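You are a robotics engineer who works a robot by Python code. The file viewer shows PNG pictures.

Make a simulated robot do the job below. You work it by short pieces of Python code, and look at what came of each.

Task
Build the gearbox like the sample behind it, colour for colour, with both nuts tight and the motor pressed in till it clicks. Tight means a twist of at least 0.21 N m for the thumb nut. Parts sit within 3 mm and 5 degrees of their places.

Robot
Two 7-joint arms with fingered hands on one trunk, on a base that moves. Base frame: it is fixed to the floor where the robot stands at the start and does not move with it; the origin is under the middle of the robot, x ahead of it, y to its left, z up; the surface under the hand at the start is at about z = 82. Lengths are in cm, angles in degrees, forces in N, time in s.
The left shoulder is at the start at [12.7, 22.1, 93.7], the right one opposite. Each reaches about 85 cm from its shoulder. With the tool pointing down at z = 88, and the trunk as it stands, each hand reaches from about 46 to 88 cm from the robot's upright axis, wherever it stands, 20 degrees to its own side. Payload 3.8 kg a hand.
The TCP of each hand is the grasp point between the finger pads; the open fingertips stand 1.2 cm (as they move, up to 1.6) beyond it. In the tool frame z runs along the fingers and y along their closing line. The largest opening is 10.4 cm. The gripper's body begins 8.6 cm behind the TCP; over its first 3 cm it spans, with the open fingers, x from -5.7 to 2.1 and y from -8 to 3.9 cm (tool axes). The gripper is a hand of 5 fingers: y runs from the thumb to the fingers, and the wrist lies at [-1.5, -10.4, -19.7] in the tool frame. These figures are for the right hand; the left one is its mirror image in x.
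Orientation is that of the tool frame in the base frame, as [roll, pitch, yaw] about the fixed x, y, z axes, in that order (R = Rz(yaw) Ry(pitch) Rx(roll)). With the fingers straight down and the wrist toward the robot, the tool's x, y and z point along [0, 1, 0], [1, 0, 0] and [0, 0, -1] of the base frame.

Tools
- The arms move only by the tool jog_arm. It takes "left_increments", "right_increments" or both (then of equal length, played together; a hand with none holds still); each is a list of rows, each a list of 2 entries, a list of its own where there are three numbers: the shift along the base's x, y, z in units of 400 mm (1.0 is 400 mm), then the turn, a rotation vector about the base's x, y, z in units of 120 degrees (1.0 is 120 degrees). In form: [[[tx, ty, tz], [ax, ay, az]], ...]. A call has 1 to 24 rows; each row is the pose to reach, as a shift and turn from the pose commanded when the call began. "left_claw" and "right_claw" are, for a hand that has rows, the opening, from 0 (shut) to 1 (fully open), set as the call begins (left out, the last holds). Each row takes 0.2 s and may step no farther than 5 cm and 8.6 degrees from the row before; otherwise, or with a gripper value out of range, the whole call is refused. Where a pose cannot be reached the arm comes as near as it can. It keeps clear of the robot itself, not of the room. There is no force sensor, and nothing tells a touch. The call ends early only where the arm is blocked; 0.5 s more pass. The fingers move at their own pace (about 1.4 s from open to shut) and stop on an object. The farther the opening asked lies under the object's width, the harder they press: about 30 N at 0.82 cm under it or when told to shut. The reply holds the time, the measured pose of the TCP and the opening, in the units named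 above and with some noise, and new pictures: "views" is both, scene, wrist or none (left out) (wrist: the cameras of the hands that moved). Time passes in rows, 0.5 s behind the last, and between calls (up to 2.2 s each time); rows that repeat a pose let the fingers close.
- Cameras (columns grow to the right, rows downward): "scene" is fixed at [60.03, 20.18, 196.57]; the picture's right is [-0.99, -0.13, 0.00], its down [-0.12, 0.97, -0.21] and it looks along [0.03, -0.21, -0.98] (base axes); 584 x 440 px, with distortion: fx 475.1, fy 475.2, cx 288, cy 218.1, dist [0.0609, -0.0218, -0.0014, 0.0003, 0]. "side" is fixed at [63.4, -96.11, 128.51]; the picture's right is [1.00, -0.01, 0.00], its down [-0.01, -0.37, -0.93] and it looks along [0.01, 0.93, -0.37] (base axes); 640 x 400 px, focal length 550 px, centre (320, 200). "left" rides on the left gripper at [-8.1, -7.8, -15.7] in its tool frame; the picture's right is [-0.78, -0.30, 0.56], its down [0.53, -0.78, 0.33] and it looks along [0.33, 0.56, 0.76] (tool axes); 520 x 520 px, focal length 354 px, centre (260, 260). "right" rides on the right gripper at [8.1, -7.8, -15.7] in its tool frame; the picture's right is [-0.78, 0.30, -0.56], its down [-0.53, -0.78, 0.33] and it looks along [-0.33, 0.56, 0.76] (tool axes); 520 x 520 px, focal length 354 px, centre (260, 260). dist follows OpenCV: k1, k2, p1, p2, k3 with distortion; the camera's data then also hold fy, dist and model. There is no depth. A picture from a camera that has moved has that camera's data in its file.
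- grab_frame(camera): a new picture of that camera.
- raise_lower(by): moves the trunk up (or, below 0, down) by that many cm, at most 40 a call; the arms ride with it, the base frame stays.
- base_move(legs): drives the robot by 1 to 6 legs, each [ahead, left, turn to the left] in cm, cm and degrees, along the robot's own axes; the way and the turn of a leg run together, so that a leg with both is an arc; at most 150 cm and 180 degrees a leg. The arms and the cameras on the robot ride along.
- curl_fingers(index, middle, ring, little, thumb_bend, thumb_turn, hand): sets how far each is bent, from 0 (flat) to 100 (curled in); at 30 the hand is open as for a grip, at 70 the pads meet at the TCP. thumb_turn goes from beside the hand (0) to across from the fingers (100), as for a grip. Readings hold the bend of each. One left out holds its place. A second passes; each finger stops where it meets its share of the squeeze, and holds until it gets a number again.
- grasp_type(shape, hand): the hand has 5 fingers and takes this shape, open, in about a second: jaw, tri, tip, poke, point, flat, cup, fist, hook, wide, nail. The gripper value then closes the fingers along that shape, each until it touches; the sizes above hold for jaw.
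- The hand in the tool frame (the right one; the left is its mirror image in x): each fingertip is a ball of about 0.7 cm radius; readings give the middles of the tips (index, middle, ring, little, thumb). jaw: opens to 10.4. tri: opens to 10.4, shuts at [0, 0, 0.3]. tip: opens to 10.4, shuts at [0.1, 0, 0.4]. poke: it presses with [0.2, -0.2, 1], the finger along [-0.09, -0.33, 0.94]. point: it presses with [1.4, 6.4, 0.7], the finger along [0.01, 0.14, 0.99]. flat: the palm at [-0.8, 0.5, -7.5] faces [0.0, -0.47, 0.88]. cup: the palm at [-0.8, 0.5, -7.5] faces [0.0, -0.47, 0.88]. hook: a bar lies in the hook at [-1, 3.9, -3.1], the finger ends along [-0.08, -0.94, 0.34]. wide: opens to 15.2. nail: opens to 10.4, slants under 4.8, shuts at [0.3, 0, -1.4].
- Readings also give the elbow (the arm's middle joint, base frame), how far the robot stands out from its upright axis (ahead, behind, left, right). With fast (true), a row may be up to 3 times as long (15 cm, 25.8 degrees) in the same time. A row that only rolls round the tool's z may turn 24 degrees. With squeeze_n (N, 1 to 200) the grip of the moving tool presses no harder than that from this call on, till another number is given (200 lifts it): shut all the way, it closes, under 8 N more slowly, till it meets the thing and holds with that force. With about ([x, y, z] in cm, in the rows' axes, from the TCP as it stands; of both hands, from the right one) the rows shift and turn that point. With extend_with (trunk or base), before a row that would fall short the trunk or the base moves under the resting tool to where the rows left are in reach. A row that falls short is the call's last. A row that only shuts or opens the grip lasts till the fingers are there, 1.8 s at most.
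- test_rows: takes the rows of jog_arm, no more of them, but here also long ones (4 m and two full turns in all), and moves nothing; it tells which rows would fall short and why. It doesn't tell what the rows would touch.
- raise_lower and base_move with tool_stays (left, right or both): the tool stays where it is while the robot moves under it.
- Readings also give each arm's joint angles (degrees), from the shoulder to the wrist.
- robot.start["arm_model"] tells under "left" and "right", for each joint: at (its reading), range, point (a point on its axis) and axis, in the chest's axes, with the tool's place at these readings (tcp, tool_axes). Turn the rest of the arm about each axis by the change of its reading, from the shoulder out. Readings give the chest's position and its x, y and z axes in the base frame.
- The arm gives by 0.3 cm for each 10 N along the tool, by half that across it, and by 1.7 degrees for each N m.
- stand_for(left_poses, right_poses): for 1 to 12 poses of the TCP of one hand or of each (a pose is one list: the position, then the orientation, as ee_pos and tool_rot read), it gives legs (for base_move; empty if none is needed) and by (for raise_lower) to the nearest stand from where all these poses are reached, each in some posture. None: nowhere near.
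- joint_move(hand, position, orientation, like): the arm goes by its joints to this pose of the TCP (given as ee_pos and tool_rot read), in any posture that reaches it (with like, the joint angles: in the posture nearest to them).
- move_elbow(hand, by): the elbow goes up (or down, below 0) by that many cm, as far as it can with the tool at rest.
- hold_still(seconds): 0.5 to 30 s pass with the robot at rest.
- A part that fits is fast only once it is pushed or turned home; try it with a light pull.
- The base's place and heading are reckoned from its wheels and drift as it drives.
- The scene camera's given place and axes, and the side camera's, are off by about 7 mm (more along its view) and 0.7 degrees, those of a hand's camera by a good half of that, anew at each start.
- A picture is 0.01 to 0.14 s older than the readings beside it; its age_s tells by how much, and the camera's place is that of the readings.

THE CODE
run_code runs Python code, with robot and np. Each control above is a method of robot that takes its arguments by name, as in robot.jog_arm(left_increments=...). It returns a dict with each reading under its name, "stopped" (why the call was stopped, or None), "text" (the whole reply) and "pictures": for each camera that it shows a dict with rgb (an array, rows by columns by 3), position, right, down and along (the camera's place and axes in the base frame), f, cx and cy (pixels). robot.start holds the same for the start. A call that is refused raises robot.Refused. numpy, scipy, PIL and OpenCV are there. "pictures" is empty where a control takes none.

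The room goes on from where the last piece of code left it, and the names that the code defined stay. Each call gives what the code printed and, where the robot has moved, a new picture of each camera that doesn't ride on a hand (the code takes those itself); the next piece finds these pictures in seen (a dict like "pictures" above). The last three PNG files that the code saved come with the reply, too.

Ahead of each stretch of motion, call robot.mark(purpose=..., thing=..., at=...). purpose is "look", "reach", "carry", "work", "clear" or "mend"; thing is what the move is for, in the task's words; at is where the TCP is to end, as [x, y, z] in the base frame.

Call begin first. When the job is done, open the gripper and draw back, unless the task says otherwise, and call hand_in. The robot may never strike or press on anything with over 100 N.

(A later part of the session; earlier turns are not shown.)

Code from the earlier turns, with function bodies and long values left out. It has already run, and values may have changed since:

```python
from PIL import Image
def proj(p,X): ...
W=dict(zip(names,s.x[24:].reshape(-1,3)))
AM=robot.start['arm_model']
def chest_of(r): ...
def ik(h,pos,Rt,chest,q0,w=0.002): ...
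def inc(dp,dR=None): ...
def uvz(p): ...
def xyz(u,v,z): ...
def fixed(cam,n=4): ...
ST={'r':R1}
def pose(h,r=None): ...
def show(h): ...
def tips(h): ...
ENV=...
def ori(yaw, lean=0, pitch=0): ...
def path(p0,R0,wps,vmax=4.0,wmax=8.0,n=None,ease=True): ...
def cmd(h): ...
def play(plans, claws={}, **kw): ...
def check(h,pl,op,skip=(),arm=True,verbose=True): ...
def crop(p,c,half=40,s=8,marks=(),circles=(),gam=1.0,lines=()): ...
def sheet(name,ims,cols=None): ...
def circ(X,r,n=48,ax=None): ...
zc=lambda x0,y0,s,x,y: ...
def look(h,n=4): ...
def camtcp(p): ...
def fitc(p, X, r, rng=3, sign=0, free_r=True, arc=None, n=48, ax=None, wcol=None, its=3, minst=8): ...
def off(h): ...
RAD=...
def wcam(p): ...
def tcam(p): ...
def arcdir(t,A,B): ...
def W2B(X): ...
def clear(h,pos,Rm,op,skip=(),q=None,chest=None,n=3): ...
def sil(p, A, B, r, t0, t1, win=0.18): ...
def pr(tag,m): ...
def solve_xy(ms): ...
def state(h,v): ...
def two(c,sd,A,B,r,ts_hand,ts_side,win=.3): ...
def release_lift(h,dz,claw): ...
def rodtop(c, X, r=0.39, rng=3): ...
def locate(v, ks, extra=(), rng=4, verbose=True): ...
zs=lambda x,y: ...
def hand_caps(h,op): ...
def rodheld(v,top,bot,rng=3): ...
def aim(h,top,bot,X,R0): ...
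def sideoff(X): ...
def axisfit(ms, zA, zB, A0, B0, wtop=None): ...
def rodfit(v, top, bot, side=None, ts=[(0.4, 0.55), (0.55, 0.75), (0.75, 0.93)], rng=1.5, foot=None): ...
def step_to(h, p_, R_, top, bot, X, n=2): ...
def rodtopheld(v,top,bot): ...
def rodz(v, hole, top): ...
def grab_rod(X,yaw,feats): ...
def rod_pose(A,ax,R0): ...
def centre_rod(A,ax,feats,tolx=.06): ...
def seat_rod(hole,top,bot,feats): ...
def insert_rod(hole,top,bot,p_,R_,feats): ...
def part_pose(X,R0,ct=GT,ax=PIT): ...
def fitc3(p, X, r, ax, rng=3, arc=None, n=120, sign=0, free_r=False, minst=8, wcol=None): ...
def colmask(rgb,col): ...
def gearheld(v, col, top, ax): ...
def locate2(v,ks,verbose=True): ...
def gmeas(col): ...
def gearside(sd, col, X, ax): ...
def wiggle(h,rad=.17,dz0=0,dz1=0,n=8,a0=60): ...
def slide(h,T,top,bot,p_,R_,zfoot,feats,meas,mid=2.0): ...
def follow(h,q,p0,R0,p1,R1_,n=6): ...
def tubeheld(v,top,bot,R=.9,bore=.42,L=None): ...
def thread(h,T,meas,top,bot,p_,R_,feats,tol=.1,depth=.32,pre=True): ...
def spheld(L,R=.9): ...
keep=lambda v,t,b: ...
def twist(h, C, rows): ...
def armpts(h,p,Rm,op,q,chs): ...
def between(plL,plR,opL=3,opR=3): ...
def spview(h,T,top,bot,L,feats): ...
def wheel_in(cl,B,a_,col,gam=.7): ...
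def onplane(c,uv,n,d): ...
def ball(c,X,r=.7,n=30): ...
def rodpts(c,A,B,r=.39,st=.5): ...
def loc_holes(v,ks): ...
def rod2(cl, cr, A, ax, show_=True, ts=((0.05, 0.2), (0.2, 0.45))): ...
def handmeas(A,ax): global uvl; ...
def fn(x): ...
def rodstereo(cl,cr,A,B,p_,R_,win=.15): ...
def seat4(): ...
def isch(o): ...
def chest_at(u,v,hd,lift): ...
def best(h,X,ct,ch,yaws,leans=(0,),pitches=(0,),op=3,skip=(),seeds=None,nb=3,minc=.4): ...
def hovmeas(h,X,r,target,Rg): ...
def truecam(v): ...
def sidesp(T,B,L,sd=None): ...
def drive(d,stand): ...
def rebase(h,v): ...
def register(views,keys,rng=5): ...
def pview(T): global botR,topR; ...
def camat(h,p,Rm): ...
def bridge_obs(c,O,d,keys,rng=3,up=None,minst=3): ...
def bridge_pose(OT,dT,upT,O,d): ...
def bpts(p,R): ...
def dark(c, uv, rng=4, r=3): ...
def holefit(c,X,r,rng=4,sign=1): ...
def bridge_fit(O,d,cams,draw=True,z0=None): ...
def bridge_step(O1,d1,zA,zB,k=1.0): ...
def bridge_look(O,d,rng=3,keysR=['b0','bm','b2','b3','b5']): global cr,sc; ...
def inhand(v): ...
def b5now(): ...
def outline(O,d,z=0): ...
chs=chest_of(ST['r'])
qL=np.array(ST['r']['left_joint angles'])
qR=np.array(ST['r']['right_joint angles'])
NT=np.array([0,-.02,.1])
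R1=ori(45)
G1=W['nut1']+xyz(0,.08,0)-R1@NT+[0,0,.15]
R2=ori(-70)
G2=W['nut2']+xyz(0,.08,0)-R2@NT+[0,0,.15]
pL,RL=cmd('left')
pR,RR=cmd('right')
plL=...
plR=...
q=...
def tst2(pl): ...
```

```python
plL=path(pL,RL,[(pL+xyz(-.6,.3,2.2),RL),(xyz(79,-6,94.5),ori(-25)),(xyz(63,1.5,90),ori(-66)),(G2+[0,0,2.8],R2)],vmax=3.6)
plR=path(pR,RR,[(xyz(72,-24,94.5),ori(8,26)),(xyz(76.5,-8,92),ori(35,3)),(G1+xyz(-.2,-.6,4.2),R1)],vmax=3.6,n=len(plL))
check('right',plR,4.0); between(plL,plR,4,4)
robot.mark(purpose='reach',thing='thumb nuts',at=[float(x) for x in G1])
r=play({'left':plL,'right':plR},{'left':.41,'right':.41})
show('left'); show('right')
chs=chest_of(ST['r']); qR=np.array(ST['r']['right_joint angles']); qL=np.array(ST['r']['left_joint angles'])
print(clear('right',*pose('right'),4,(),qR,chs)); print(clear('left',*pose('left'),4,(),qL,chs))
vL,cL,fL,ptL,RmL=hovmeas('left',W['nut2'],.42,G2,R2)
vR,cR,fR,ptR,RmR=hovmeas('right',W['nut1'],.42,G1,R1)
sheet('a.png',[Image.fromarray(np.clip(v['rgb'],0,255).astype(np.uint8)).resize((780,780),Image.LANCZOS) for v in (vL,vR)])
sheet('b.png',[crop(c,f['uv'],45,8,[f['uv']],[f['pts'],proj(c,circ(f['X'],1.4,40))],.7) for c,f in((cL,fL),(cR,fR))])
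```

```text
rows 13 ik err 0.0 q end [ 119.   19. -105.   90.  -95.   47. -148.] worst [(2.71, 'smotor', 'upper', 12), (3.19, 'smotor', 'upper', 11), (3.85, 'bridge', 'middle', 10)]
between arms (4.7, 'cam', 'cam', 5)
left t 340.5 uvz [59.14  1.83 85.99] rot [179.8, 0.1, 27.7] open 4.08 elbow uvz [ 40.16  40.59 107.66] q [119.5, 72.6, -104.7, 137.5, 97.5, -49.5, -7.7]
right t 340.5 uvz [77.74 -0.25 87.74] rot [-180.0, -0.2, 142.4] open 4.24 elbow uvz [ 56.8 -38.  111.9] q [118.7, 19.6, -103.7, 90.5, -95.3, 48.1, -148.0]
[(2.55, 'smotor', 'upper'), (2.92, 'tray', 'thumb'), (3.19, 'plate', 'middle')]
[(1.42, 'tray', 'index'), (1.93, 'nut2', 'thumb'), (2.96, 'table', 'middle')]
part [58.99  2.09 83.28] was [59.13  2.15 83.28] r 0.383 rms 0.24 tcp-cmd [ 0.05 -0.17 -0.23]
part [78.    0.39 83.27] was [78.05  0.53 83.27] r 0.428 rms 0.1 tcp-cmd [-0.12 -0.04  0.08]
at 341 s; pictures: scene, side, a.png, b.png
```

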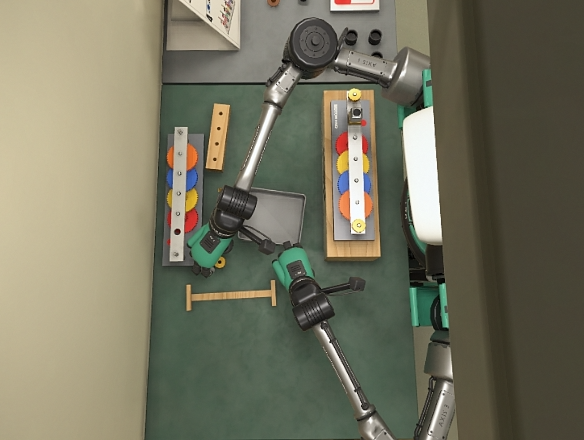

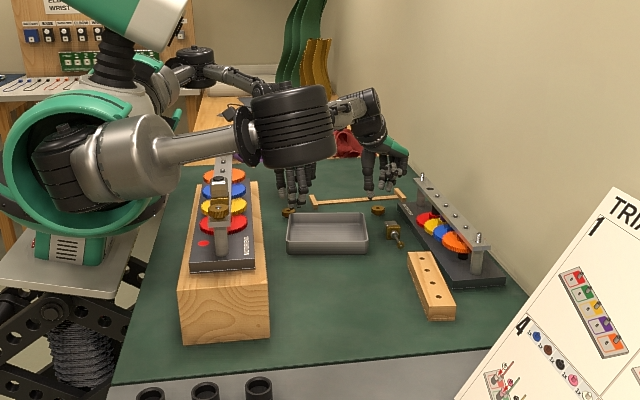

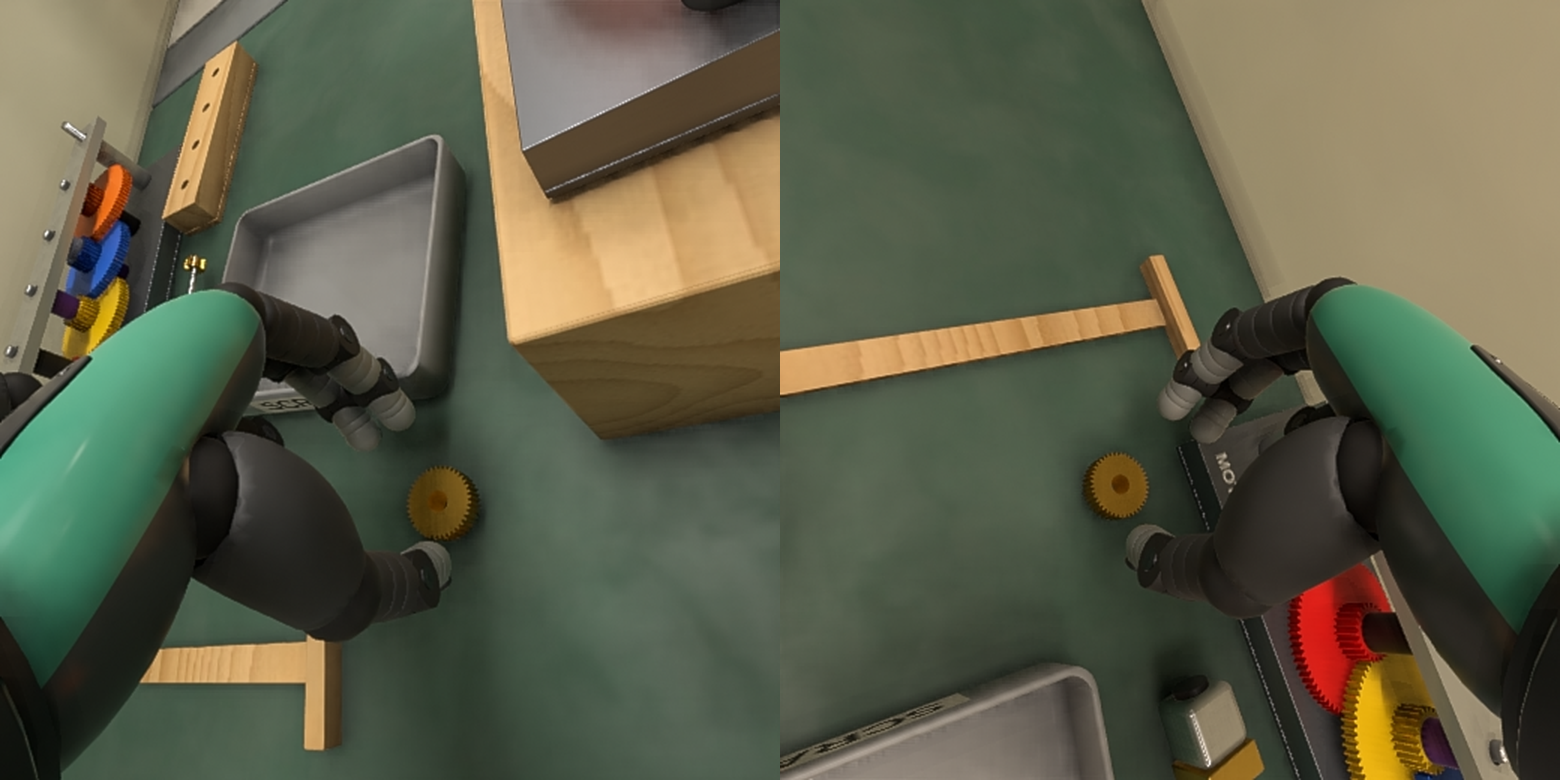

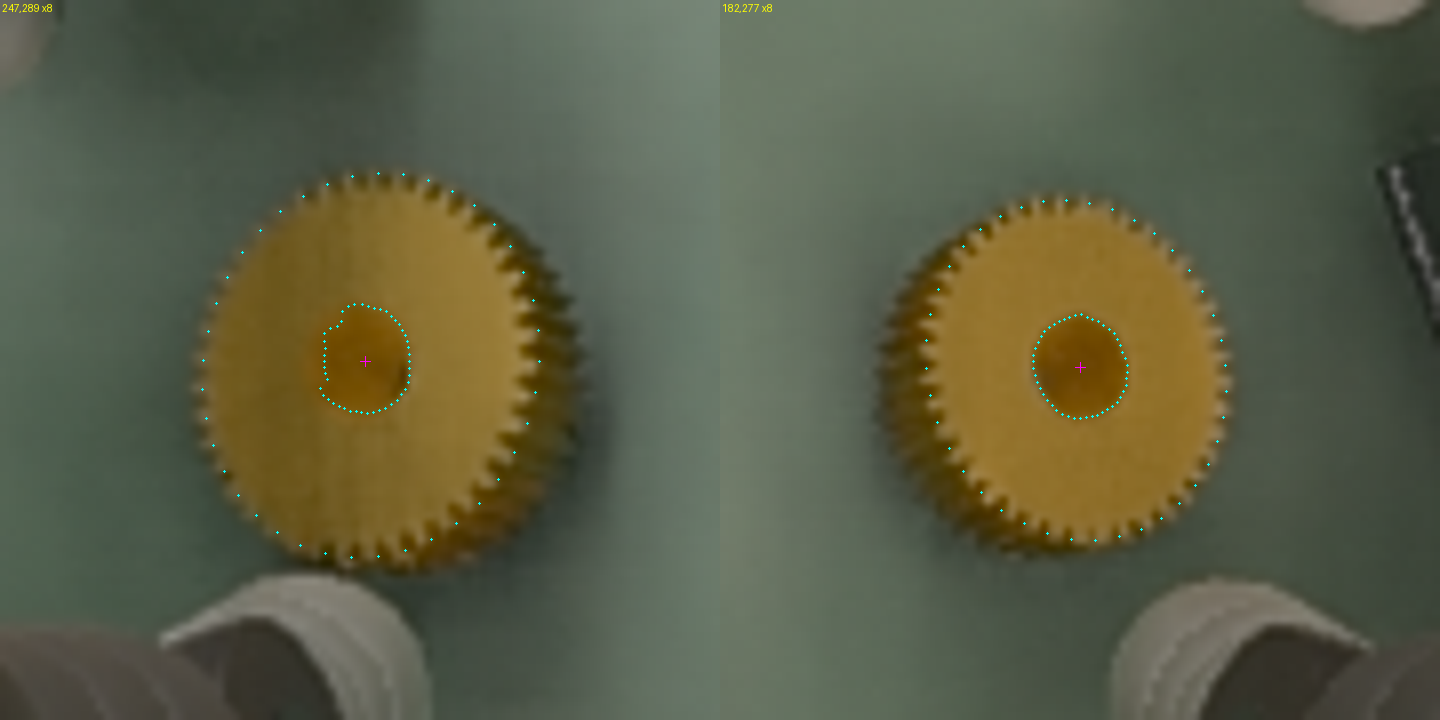

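```python
G2=xyz(59.0,2.24,83.48); G1=xyz(78.1,.46,83.36)
plL=path(*cmd('left'),[(G2+[0,0,1.2],R2),(G2,R2)],n=5); plR=path(*cmd('right'),[(G1+[0,0,2],R1),(G1,R1)],n=5)
check('left',plL,4.1,skip=('nut2','table')); check('right',plR,4.2,skip=('nut1','table'))
r=play({'left':plL,'right':plR})
show('left'); show('right')
vL=look('left',3); vR=look('right',3)
ims=[]
for v,h in((vL,'left'),(vR,'right')):
    t=tcam(v); f=fitc(t,np.array([0,0,.1]),.42,rng=4,ax=[0,0,1],minst=2,free_r=False); print(h,f['X'],f['rms'],uvz(camtcp(v)[0]-cmd(h)[0]))
    ims.append(crop(t,proj(t,[0,0,.1])[0],70,5,[proj(t,[0,0,.1])[0]],[proj(t,circ([0,0,.1],1.4,40))],.7))
sheet('a.png',ims)
```

```text
rows 5 ik err 0.0 q end [ 117.   73. -107.  137.   93.  -47.   -9.] worst [(0.86, 'tray', 'middle', 4), (0.94, 'tray', 'middle', 3), (1.15, 'tray', 'middle', 2)]
rows 5 ik err 0.0 q end [ 115.   17. -106.   88. -100.   44. -146.] worst [(0.74, 'plate', 'middle', 4), (0.75, 'plate', 'middle', 3), (1.03, 'plate', 'middle', 2)]
left t 342.6 uvz [58.9   1.85 83.52] rot [179.8, 0.1, 27.7] open 4.08 elbow uvz [ 40.07  40.39 107.19] q [115.5, 72.4, -107.2, 137.4, 92.3, -46.2, -7.5]
right t 342.6 uvz [77.84  0.3  83.49] rot [-180.0, -0.2, 142.4] open 4.24 elbow uvz [ 57.16 -37.08 110.06] q [114.8, 17.8, -107.0, 89.0, -99.8, 43.8, -145.6]
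left [ 0.04 -0.08  0.1 ] 0.4498197217509351 [-0.2  -0.45 -0.15]
right [ 0.04 -0.03  0.1 ] 0.1654080726911982 [-0.33 -0.26  0.18]
at 343 s; pictures: scene, side, a.png
```

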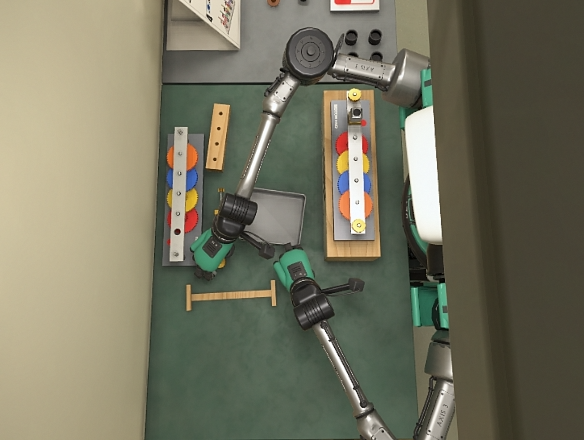

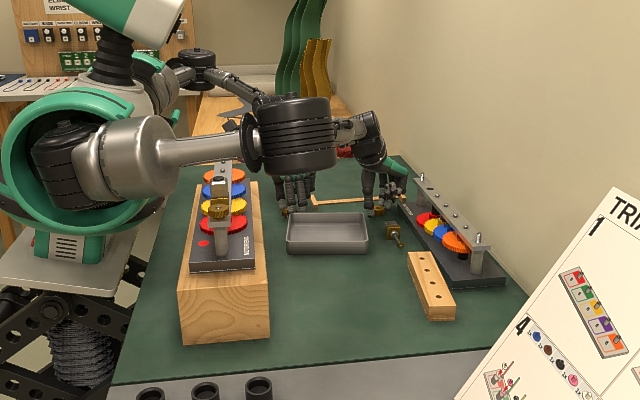

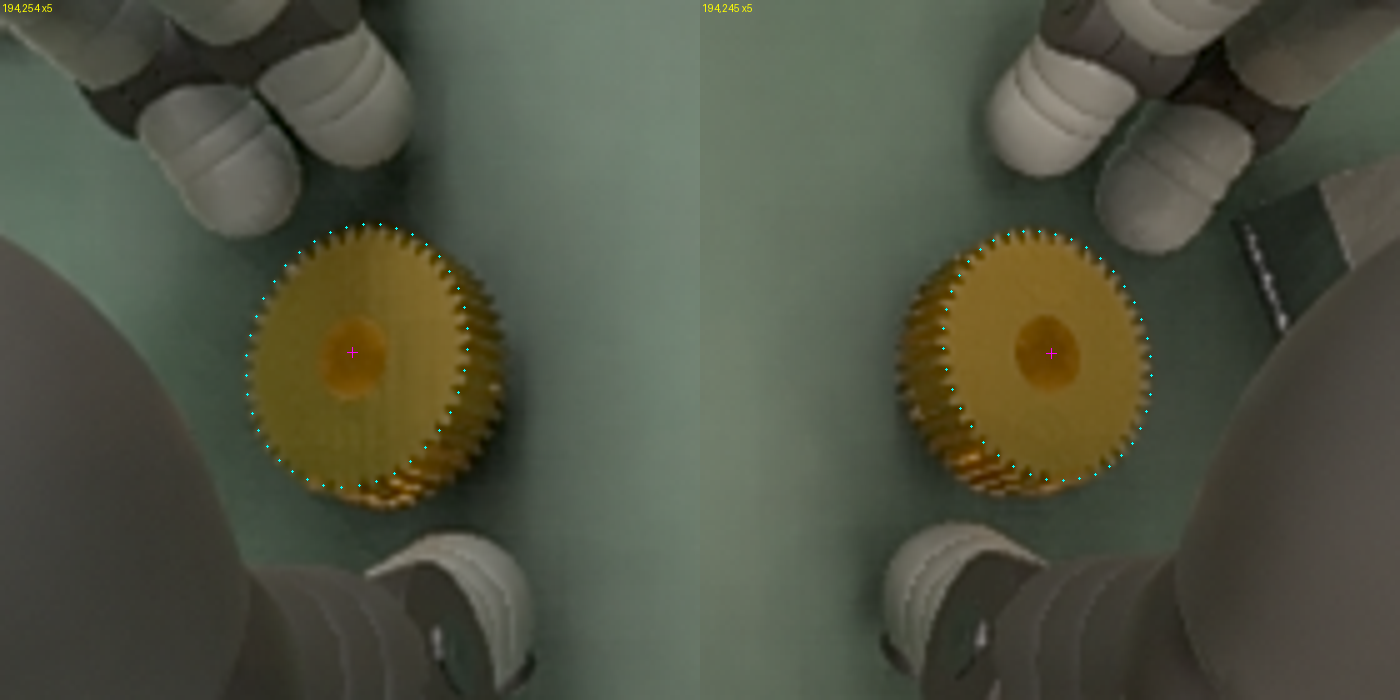

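```python
r=play({'left':[cmd('left')],'right':[cmd('right')]},{'left':0,'right':0},squeeze_n=10)
show('left'); show('right'); tips('left'); tips('right')
def nutheld(v,top=None):
    t=tcam(v); top=np.array([0,0,.1]) if top is None else top
    fo=fitc(t,top,.42,rng=4,ax=[0,0,1],minst=2,free_r=False)
    fr=fitc(t,fo['X'],1.35,rng=2.5,ax=[0,0,1],minst=3,free_r=True,n=96,arc=(arcdir(t,fo['X']+[0,0,1],fo['X']),80))
    print('bore',fo['X'],round(fo['rms'],2),'rim',fr['X'],round(fr['r'],3),round(fr['rms'],2))
    X=fo['X']
    return X,crop(t,proj(t,X+[0,0,.5])[0],50,7,[fo['uv']],[fo['pts'],proj(t,circ(X,1.4,40)),proj(t,circ(X+[0,0,1.42],1.4,40))],.7)
vL=look('left',4); vR=look('right',4)
nL,i1=nutheld(vL); nR,i2=nutheld(vR); sheet('a.png',[i1,i2])
```

```text
left t 344.5 uvz [58.89  1.85 83.51] rot [179.8, 0.1, 27.7] open 2.03 elbow uvz [ 40.07  40.39 107.19] q [115.5, 72.4, -107.2, 137.4, 92.3, -46.2, -7.5]
right t 344.5 uvz [77.87  0.32 83.44] rot [-180.0, -0.2, 142.4] open 1.92 elbow uvz [ 57.44 -37.04 110.01] q [114.7, 17.8, -107.0, 88.9, -99.8, 43.8, -145.6]
[[-0.82, 1.71, 0.39], [0.95, 1.81, 0.37], [2.54, -0.82, -6.22], [3.48, -0.78, -6.72], [-0.02, -1.83, 0.26]] [63.0, 61.0, 99.0, 100.0, 62.0, 100.0]
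[[0.85, 1.44, 0.42], [-0.87, 1.54, 0.35], [-2.47, -0.75, -6.1], [-3.55, -0.71, -6.72], [0.03, -1.95, 0.3]] [64.0, 64.0, 99.0, 100.0, 60.0, 100.0]
bore [0.04 0.07 0.1 ] 0.49 rim [0.05 0.02 0.1 ] 1.382 0.4
bore [ 0.02 -0.12  0.1 ] 0.2 rim [-0.05 -0.16  0.1 ] 1.341 0.45
at 345 s; pictures: scene, side, a.png
```

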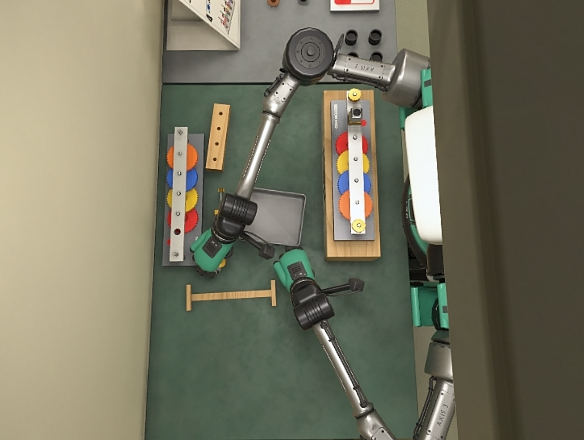

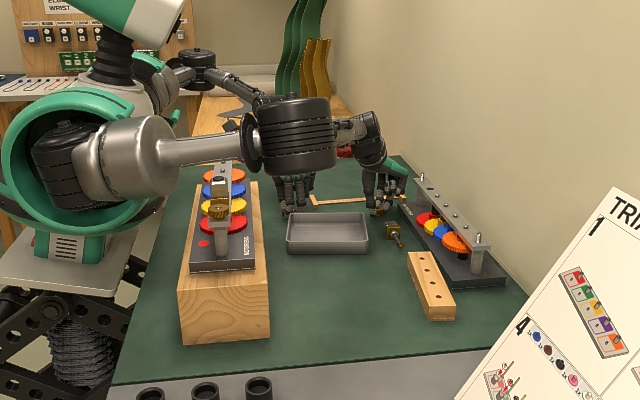

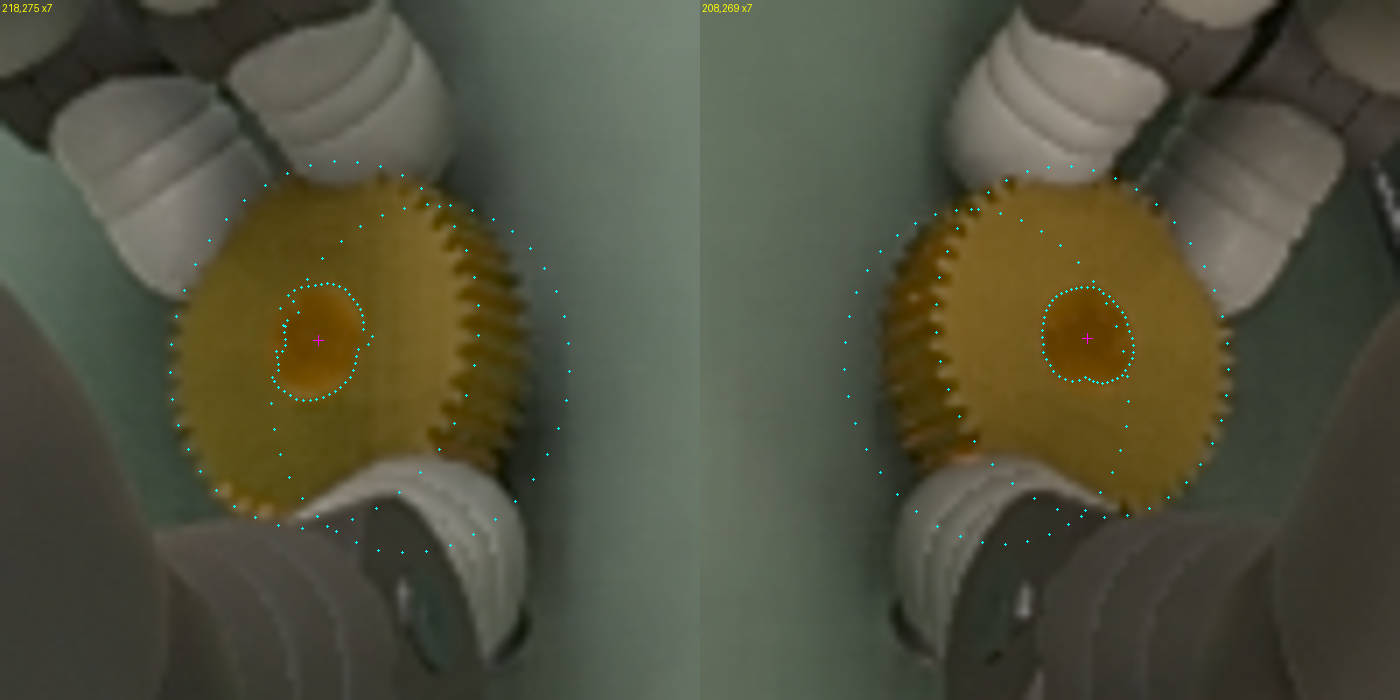

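```python
ENV.pop('nut1',None); ENV.pop('nut2',None)
chs=chest_of(ST['r']); qR=np.array(ST['r']['right_joint angles']); qL=np.array(ST['r']['left_joint angles'])
for y in (65,55,45,0,-50,-90,-100): print('L',y,best('left',W['studA']-[0,0,.06],NT,chs,[y],op=4.0,skip=('studA','bridge','postA'),seeds=[[121,4,-108,68,76,-63,68]],minc=-5,nb=1))
for y in (45,30,20,0,-50,-65,-80): print('R',y,best('right',W['studB']-[0,0,.06],NT,chs,[y],op=4.0,skip=('studB','bridge','postB'),seeds=[[120,30,-108,88,-95,60,-100]],minc=-5,nb=1))
pL,RL=cmd('left'); pR,RR=cmd('right')
HA=W['studA']+[0,0,4.0]; HB=W['studB']+[0,0,4.0]; RA=ori(55); RB=ori(25)
plR=path(pR,RR,[(pR+[0,0,1.5],RR),(xyz(78,-3,91),ori(43)),(xyz(81,-16,96),ori(35)),(HB+xyz(-1,2,.8),ori(27)),(HB,RB)],vmax=3.5)
plL=path(pL,RL,[(pL+[0,0,1.5],RL),(xyz(61,3,90),ori(-58)),(xyz(73,3,95.5),ori(-10)),(HA+xyz(-2,.5,.8),ori(45)),(HA,RA)],vmax=3.5)
print(len(plL),len(plR)); check('left',plL[1:],2.2); check('right',plR[1:],2.2); between(plL,plR,2.2,2.2); t=tst2({'left':plL,'right':plR})
```

```text
L 65 [(20.0, 65, 0, 0, (0.5, 'wall', 'cam'), np.float64(57.5), [122, 4, -114, 56, 83, -97, 112])]
L 55 [(25.0, 55, 0, 0, (2.53, 'wall', 'cam'), np.float64(55.7), [124, 8, -114, 64, 82, -91, 107])]
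L 45 [(25.0, 45, 0, 0, (2.87, 'wall', 'index'), np.float64(54.1), [125, 12, -114, 71, 79, -86, 101])]
L 0 [(25.0, 0, 0, 0, (1.44, 'wall', 'middle'), np.float64(49.7), [125, 28, -110, 85, 76, -61, 63])]
L -50 [(25.0, -50, 0, 0, (2.25, 'wall', 'little'), np.float64(53.2), [109, 34, -89, 74, 99, -58, -12])]
L -90 [(23.7, -90, 0, 0, (0.87, 'wall', 'wrist'), np.float64(60.1), [103, 18, -73, 41, 110, -85, -66])]
L -100 [(5.9, -100, 0, 0, (-0.91, 'wall', 'wrist'), np.float64(61.9), [105, 8, -72, 24, 111, -93, -82])]
R 45 []
R 30 []
R 20 [(21.4, 20, 0, 0, (1.45, 'wall', 'middle'), np.float64(49.3), [121, 50, -105, 87, -91, 53, -161])]
R 0 [(25.0, 0, 0, 0, (1.52, 'wall', 'middle'), np.float64(48.0), [127, 46, -112, 90, -102, 57, -130])]
R -50 [(25.0, -50, 0, 0, (2.38, 'p4', 'thumb'), np.float64(51.2), [129, 30, -118, 81, -103, 83, -81])]
R -65 [(20.8, -65, 0, 0, (0.58, 'wall', 'cam'), np.float64(53.5), [128, 24, -119, 73, -99, 91, -71])]
R -80 [(-7.0, -80, 0, 0, (-2.2, 'wall', 'cam'), np.float64(56.2), [125, 18, -119, 62, -95, 98, -63])]
17 11
rows 16 ik err 0.0 q end [ 123.    9. -106.   62.   77.  -97.  103.] worst [(2.54, 'wall', 'cam', 15), (3.46, 'studA', 'index', 14), (3.81, 'studA', 'index', 13)]
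rows 10 ik err 0.0 q end [ 123.   49. -102.   83.  -84.   57. -170.] worst [(1.89, 'wall', 'middle', 9), (2.65, 'wall', 'middle', 8), (3.21, 'smotor', 'upper', 0)]
between arms (5.0, 'ring', 'cam', 0)
every row is in reach
left fingertips at the last pose, as now bent (base frame): [[87.8, 11.6, 94.5], [86.4, 12.4, 94.5], [83.7, 10.9, 101.1], [82.9, 11.3, 101.7], [85.5, 8.8, 94.6]]
right fingertips at the last pose, as now bent (base frame): [[90.7, -16.7, 94.5], [91.7, -18.2, 94.5], [90.7, -20.7, 101.0], [91.2, -21.7, 101.6], [88.3, -19.3, 94.6]]
at 345 s; pictures: scene, side
```

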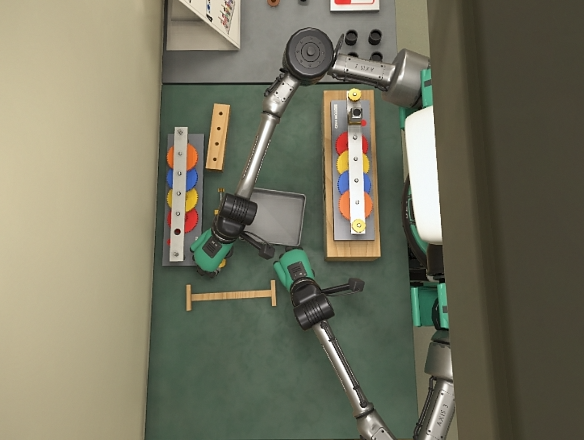

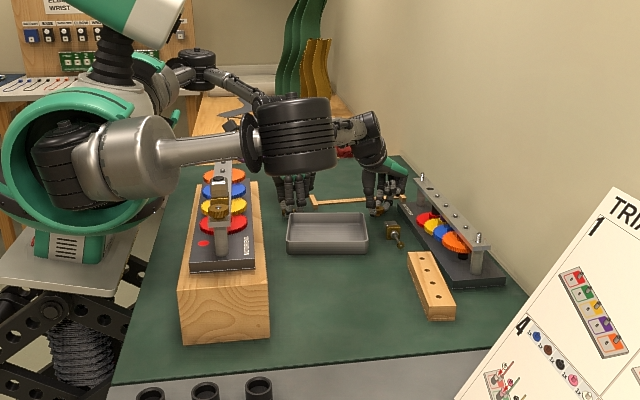

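```python
RB=ori(20)
plR=path(pR,RR,[(pR+[0,0,1.5],RR),(xyz(78,-3,91),ori(42)),(xyz(81,-16,96),ori(32)),(HB+xyz(-1,2,.8),ori(22)),(HB,RB)],vmax=3.2)
robot.mark(purpose='carry',thing='thumb nuts',at=[float(x) for x in HA])
r=play({'left':plL,'right':plR})
show('left'); show('right')
vL=look('left',6); vR=look('right',6)
cL,pL_,RL_=locate2(vL,['studA']); cR,pR_,RR_=locate2(vR,['studB'])
sheet('a.png',[Image.fromarray(np.clip(v['rgb'],0,255).astype(np.uint8)).resize((780,780),Image.LANCZOS) for v in (vL,vR)])
sheet('b.png',[crop(c,proj(c,W[k]+[0,0,1.2])[0],55,7,[proj(c,W[k])[0]],[proj(c,circ(W[k]-[0,0,.1],.39,20)),proj(c,circ(W[k]-[0,0,1.45],.43,20))],.7) for c,k in((wcam(vL),'studA'),(wcam(vR),'studB'))])
sd=fixed('side',8); sheet('c.png',[crop(sd,proj(sd,W[k]+[0,0,2])[0],30,12,[proj(sd,W[k])[0]],[],.7) for k in('studA','studB')])
```

```text
left t 348.8 uvz [87.03 -0.98 94.95] rot [-179.9, 0.4, 152.6] open 2.05 elbow uvz [ 56.67  15.12 114.38] q [123.3, 8.6, -105.6, 62.1, 76.7, -97.5, 103.8]
right t 348.8 uvz [ 86.77 -29.95  95.  ] rot [-179.8, -0.3, 117.7] open 1.92 elbow uvz [ 49.06 -51.29 112.66] q [124.8, 49.6, -104.1, 85.5, -87.2, 57.1, -162.6]
skip studA 0.49 [0.04 0.29 0.  ]
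located [87.25 -0.71 94.91] true-cmd [ 0.29 -0.05 -0.02] rot [-0.04 -0.17  0.07] res None
located [ 87.   -29.56  94.95] true-cmd [0.13 0.09 0.02] rot [0.14 0.11 0.27] res 0.02
at 349 s; pictures: scene, side, a.png, b.png, c.png
```

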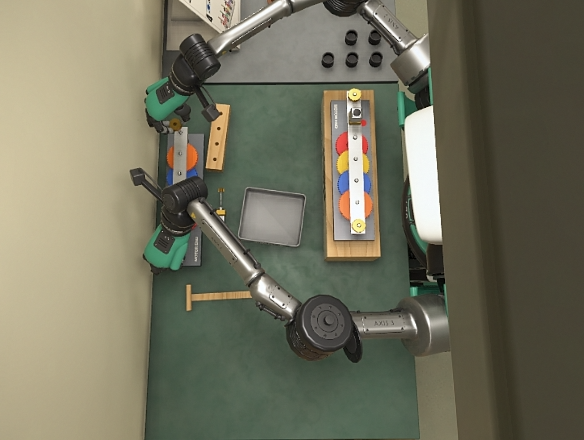

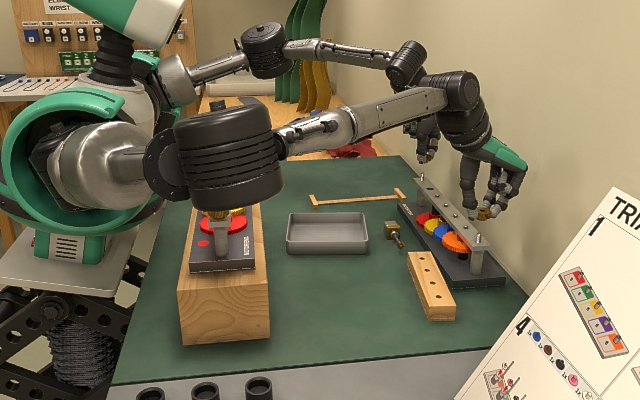

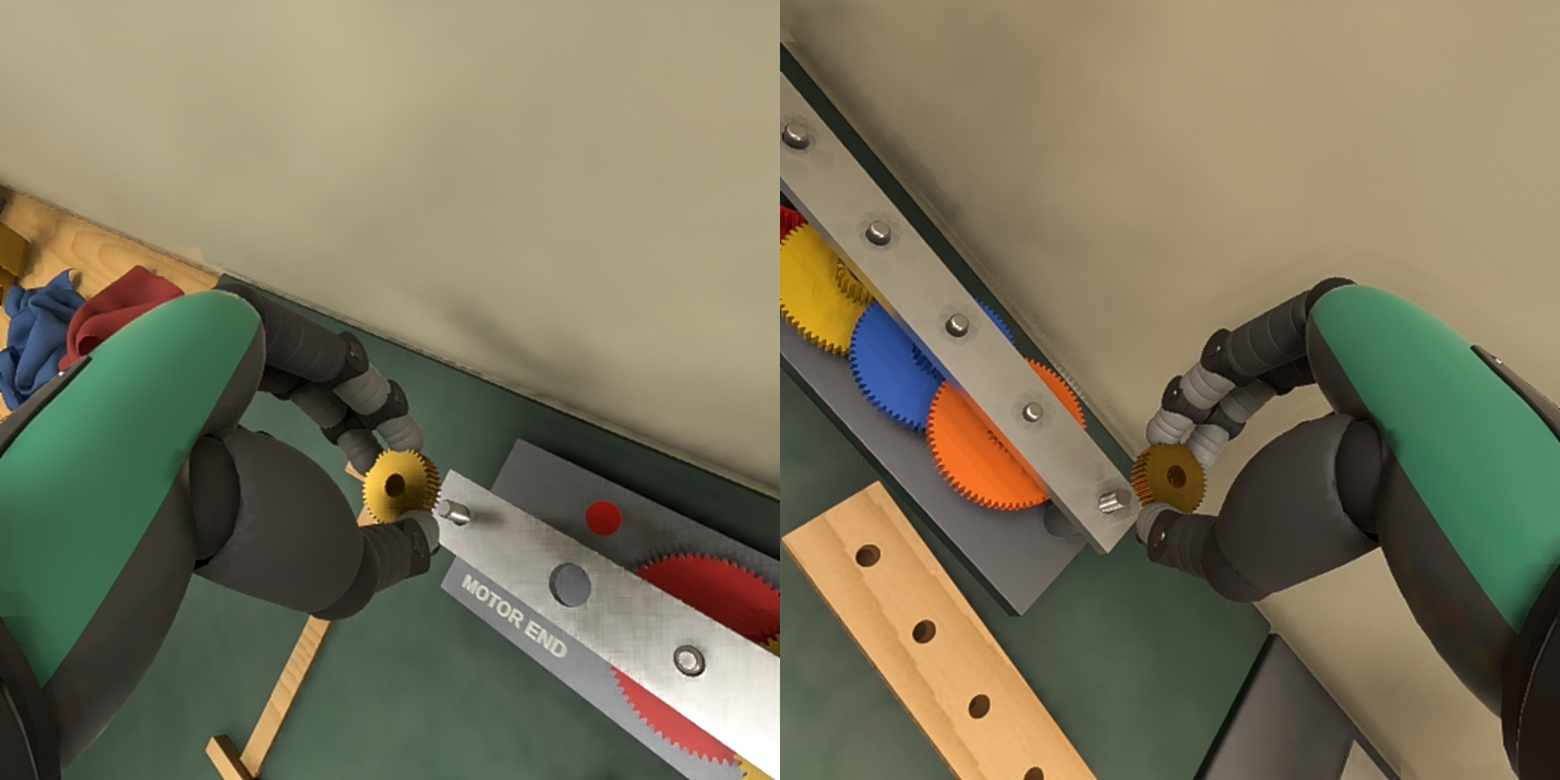

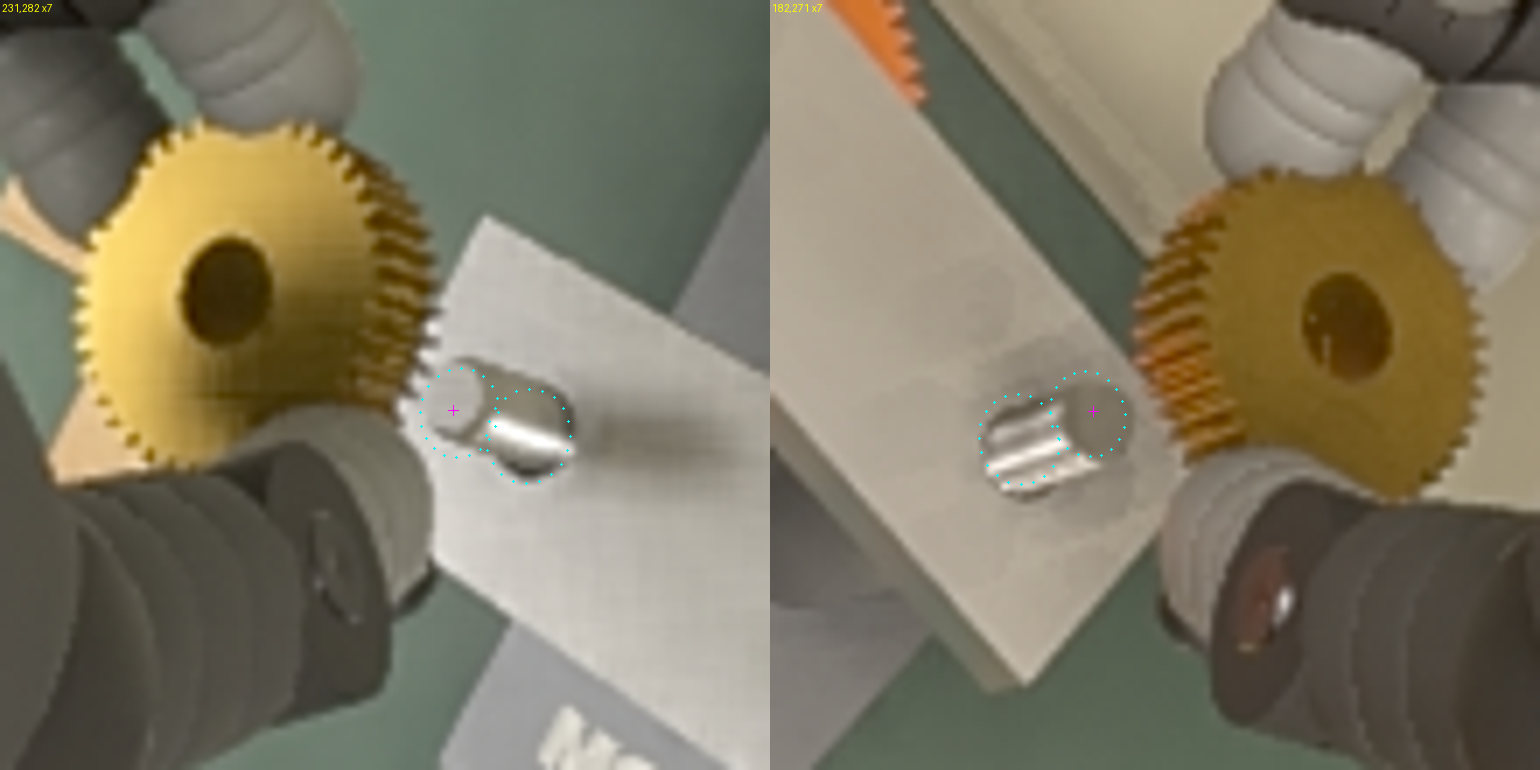

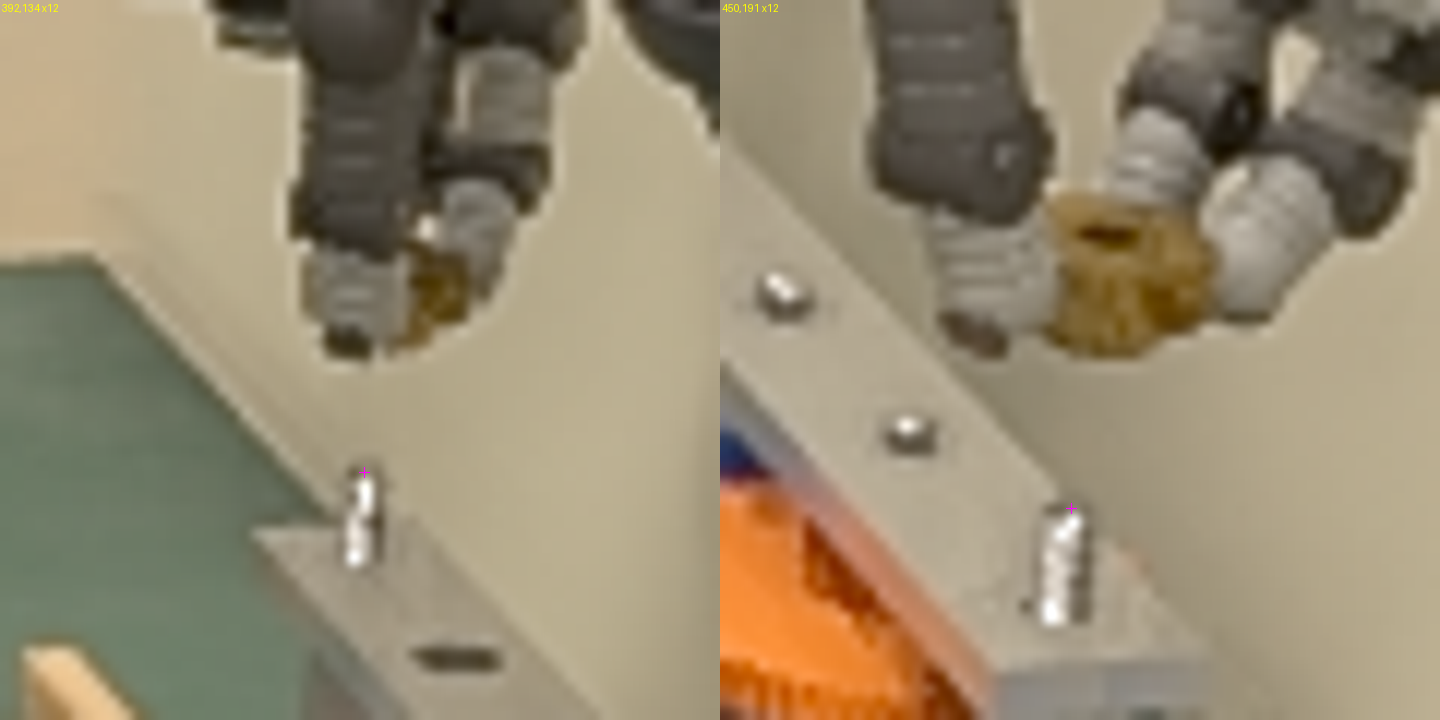

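```python
cL=wcam(vL)
ex=[(W['studA'],np.array(zc(231,282,7,453,398)))]
cL,pL_,RL_=locate(vL,['dot'],extra=ex)
f=rodtop(cL,W['t1']); print('t1',uvz(f['X']),f['rms'])
fm=fitc(cL,xyz(86.95,-5.85,89.47),.75,rng=3,minst=3); print('motor hole',uvz(fm['X']),fm['r'],fm['rms'])
cR,pR_,RR_=locate2(vR,['studB','t1','t2','t3','t4','o0','o1','o2'])
nL,i1=nutheld(vL,nL); nR,i2=nutheld(vR,nR)
print('L nut',uvz(pL_+RL_@nL-W['studA']),'R nut',uvz(pR_+RR_@nR-W['studB']))
sheet('a.png',[i1,i2])
sheet('b.png',[crop(cL,proj(cL,X)[0],22,11,[proj(cL,X)[0]],[proj(cL,circ(X-[0,0,dz],r_,24))],.8) for X,r_,dz in((W['studA'],.39,.1),(fm['X'],.75,0),(W['t1'],.39,.1))]+[crop(cR,proj(cR,X)[0],22,11,[proj(cR,X)[0]],[proj(cR,circ(X-[0,0,dz],r_,24))],.8) for X,r_,dz in((W['studB'],.39,.1),(W['t4'],.39,.1),(W['t3'],.39,.1))],3)
tips('left'); tips('right')
```

```text
located [87.15 -0.71 94.81] true-cmd [ 0.2  -0.05 -0.12] rot [ 0.01 -0.24  0.17] res 0.3
t1 [ 86.87 -10.1   89.99] 0.18821216176255073
motor hole [86.91 -5.9  89.47] 0.7642463981371739 0.07276421103239329
skip t1 0.33 [ 0.11 -0.18  0.  ]
located [ 86.97 -29.56  94.97] true-cmd [0.1  0.09 0.03] rot [0.07 0.34 0.32] res 0.56
bore [0.06 0.08 0.1 ] 0.06 rim [0.16 0.09 0.1 ] 1.302 0.43
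bore [-0.05 -0.11  0.1 ] 0.13 rim [ 0.03 -0.22  0.1 ] 1.433 0.4
L nut [0.2  0.05 3.78] R nut [0.01 0.   3.93]
[[-0.83, 1.6, 0.39], [0.95, 1.81, 0.37], [2.47, -0.36, -6.43], [3.7, -0.56, -6.94], [-0.02, -1.83, 0.26]] [63.0, 62.0, 100.0, 100.0, 63.0, 100.0]
[[0.94, 1.46, 0.4], [-0.87, 1.54, 0.35], [-2.53, -0.4, -6.55], [-3.55, -0.59, -6.99], [-0.12, -2.02, 0.3]] [64.0, 64.0, 100.0, 100.0, 62.0, 100.0]
at 349 s; pictures: a.png, b.png
```

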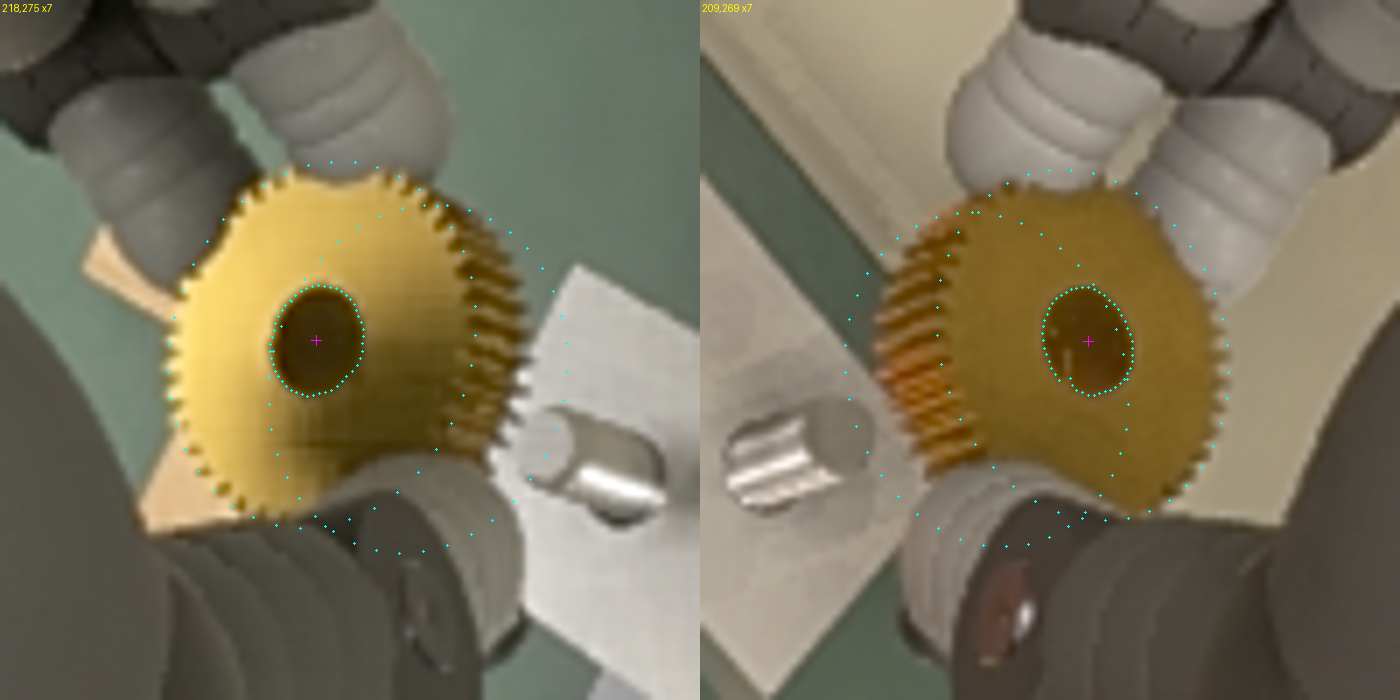

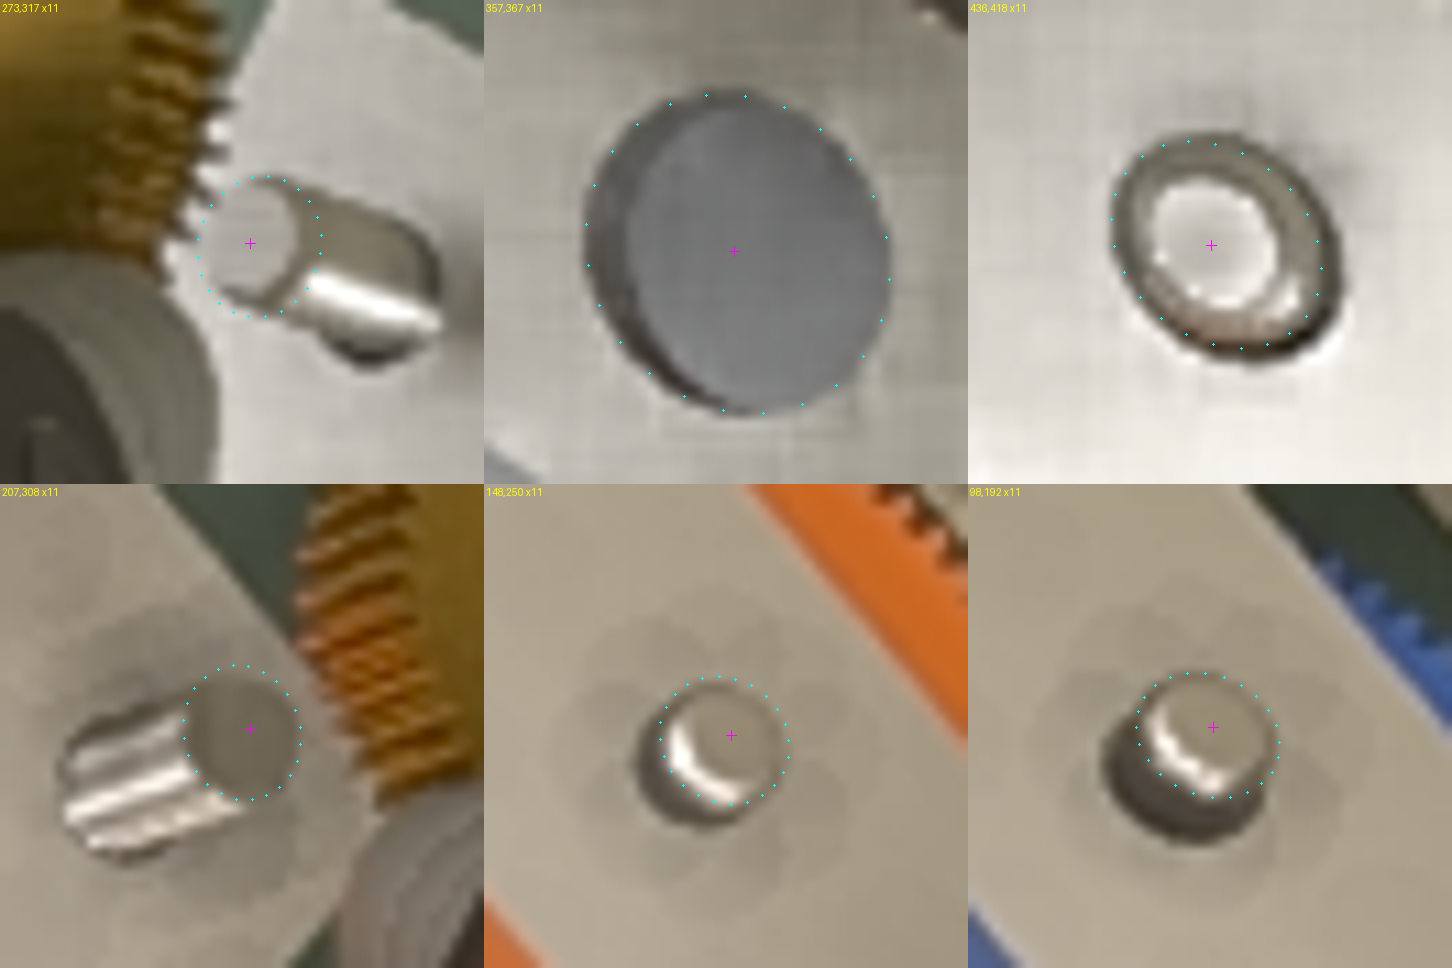

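```python
W['mh']=xyz(86.93,-5.88,89.47)
def locL(v,verbose=True,stud=None):
    c=wcam(v); ex=[]
    f=fitc(c,W['mh'],.76,rng=4,minst=3)
    if f['rms']<.25 and abs(f['r']-.76)<.05: ex.append((W['mh'],f['uv']))
    elif verbose: print('skip mh',f['rms'],f['r'])
    for k in ('t1','t2'):
        P=proj(c,W[k])[0]
        if not(12<P[0]<508 and 12<P[1]<508): continue
        f=rodtop(c,W[k],rng=3)
        if f['rms']<.25 and np.linalg.norm(f['X']-W[k])<.35: ex.append((W[k],f['uv']))
        elif verbose: print('skip',k,f['rms'])
    return locate(v,['dot'],extra=ex,verbose=verbose)
FR=['t2','t3','t4','o0','o1','o2']
cL,pL_,RL_=locL(vL); dL=W['studA']+[0,0,.4]-(pL_+RL_@(nL+[0,0,1.42])); dR=W['studB']+[0,0,.4]-(pR_+RR_@(nR+[0,0,1.42])); print(uvz(dL),uvz(dR))
pL,RL=cmd('left'); pR,RR=cmd('right')
r=play({'left':path(pL,RL,[(pL+dL,RL)],n=4),'right':path(pR,RR,[(pR+dR,RR)],n=4)})
def nutstate():
    global vL,vR,cL,cR,pL_,RL_,pR_,RR_,nL,nR
    vL=look('left',6); vR=look('right',6)
    cL,pL_,RL_=locL(vL); cR,pR_,RR_=locate2(vR,FR)
    nL,i1=nutheld(vL,nL); nR,i2=nutheld(vR,nR)
    print('L foot',uvz(pL_+RL_@(nL+[0,0,1.42])-W['studA']),'R foot',uvz(pR_+RR_@(nR+[0,0,1.42])-W['studB']))
    sheet('a.png',[i1,i2])
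    sd=fixed('side',8); sheet('c.png',[crop(sd,proj(sd,W[k]+[0,0,.5])[0],24,15,[proj(sd,W[k])[0]],[],.7) for k in('studA','studB')])
nutstate()
```

```text
located [87.2  -0.68 94.82] true-cmd [ 0.25 -0.03 -0.11] rot [-0.04 -0.11  0.17] res 0.24
[-0.25 -0.07 -1.97] [-0.   -0.   -2.12]
located [86.79 -0.7  92.88] true-cmd [ 0.08  0.03 -0.08] rot [-0.14 -0.19  0.24] res 0.27
skip t2 0.25 [ 0.02 -0.03  0.  ]
located [ 86.93 -29.56  92.81] true-cmd [ 0.07  0.09 -0.01] rot [0.24 0.25 0.35] res 0.43
bore [0.09 0.09 0.1 ] 0.07 rim [0.15 0.   0.1 ] 1.33 0.49
bore [ 0.   -0.19  0.1 ] 0.07 rim [-0.   -0.26  0.1 ] 1.356 0.52
L foot [-0.19  0.07  0.43] R foot [-0.12  0.03  0.35]
at 350 s; pictures: scene, side, a.png, c.png
```

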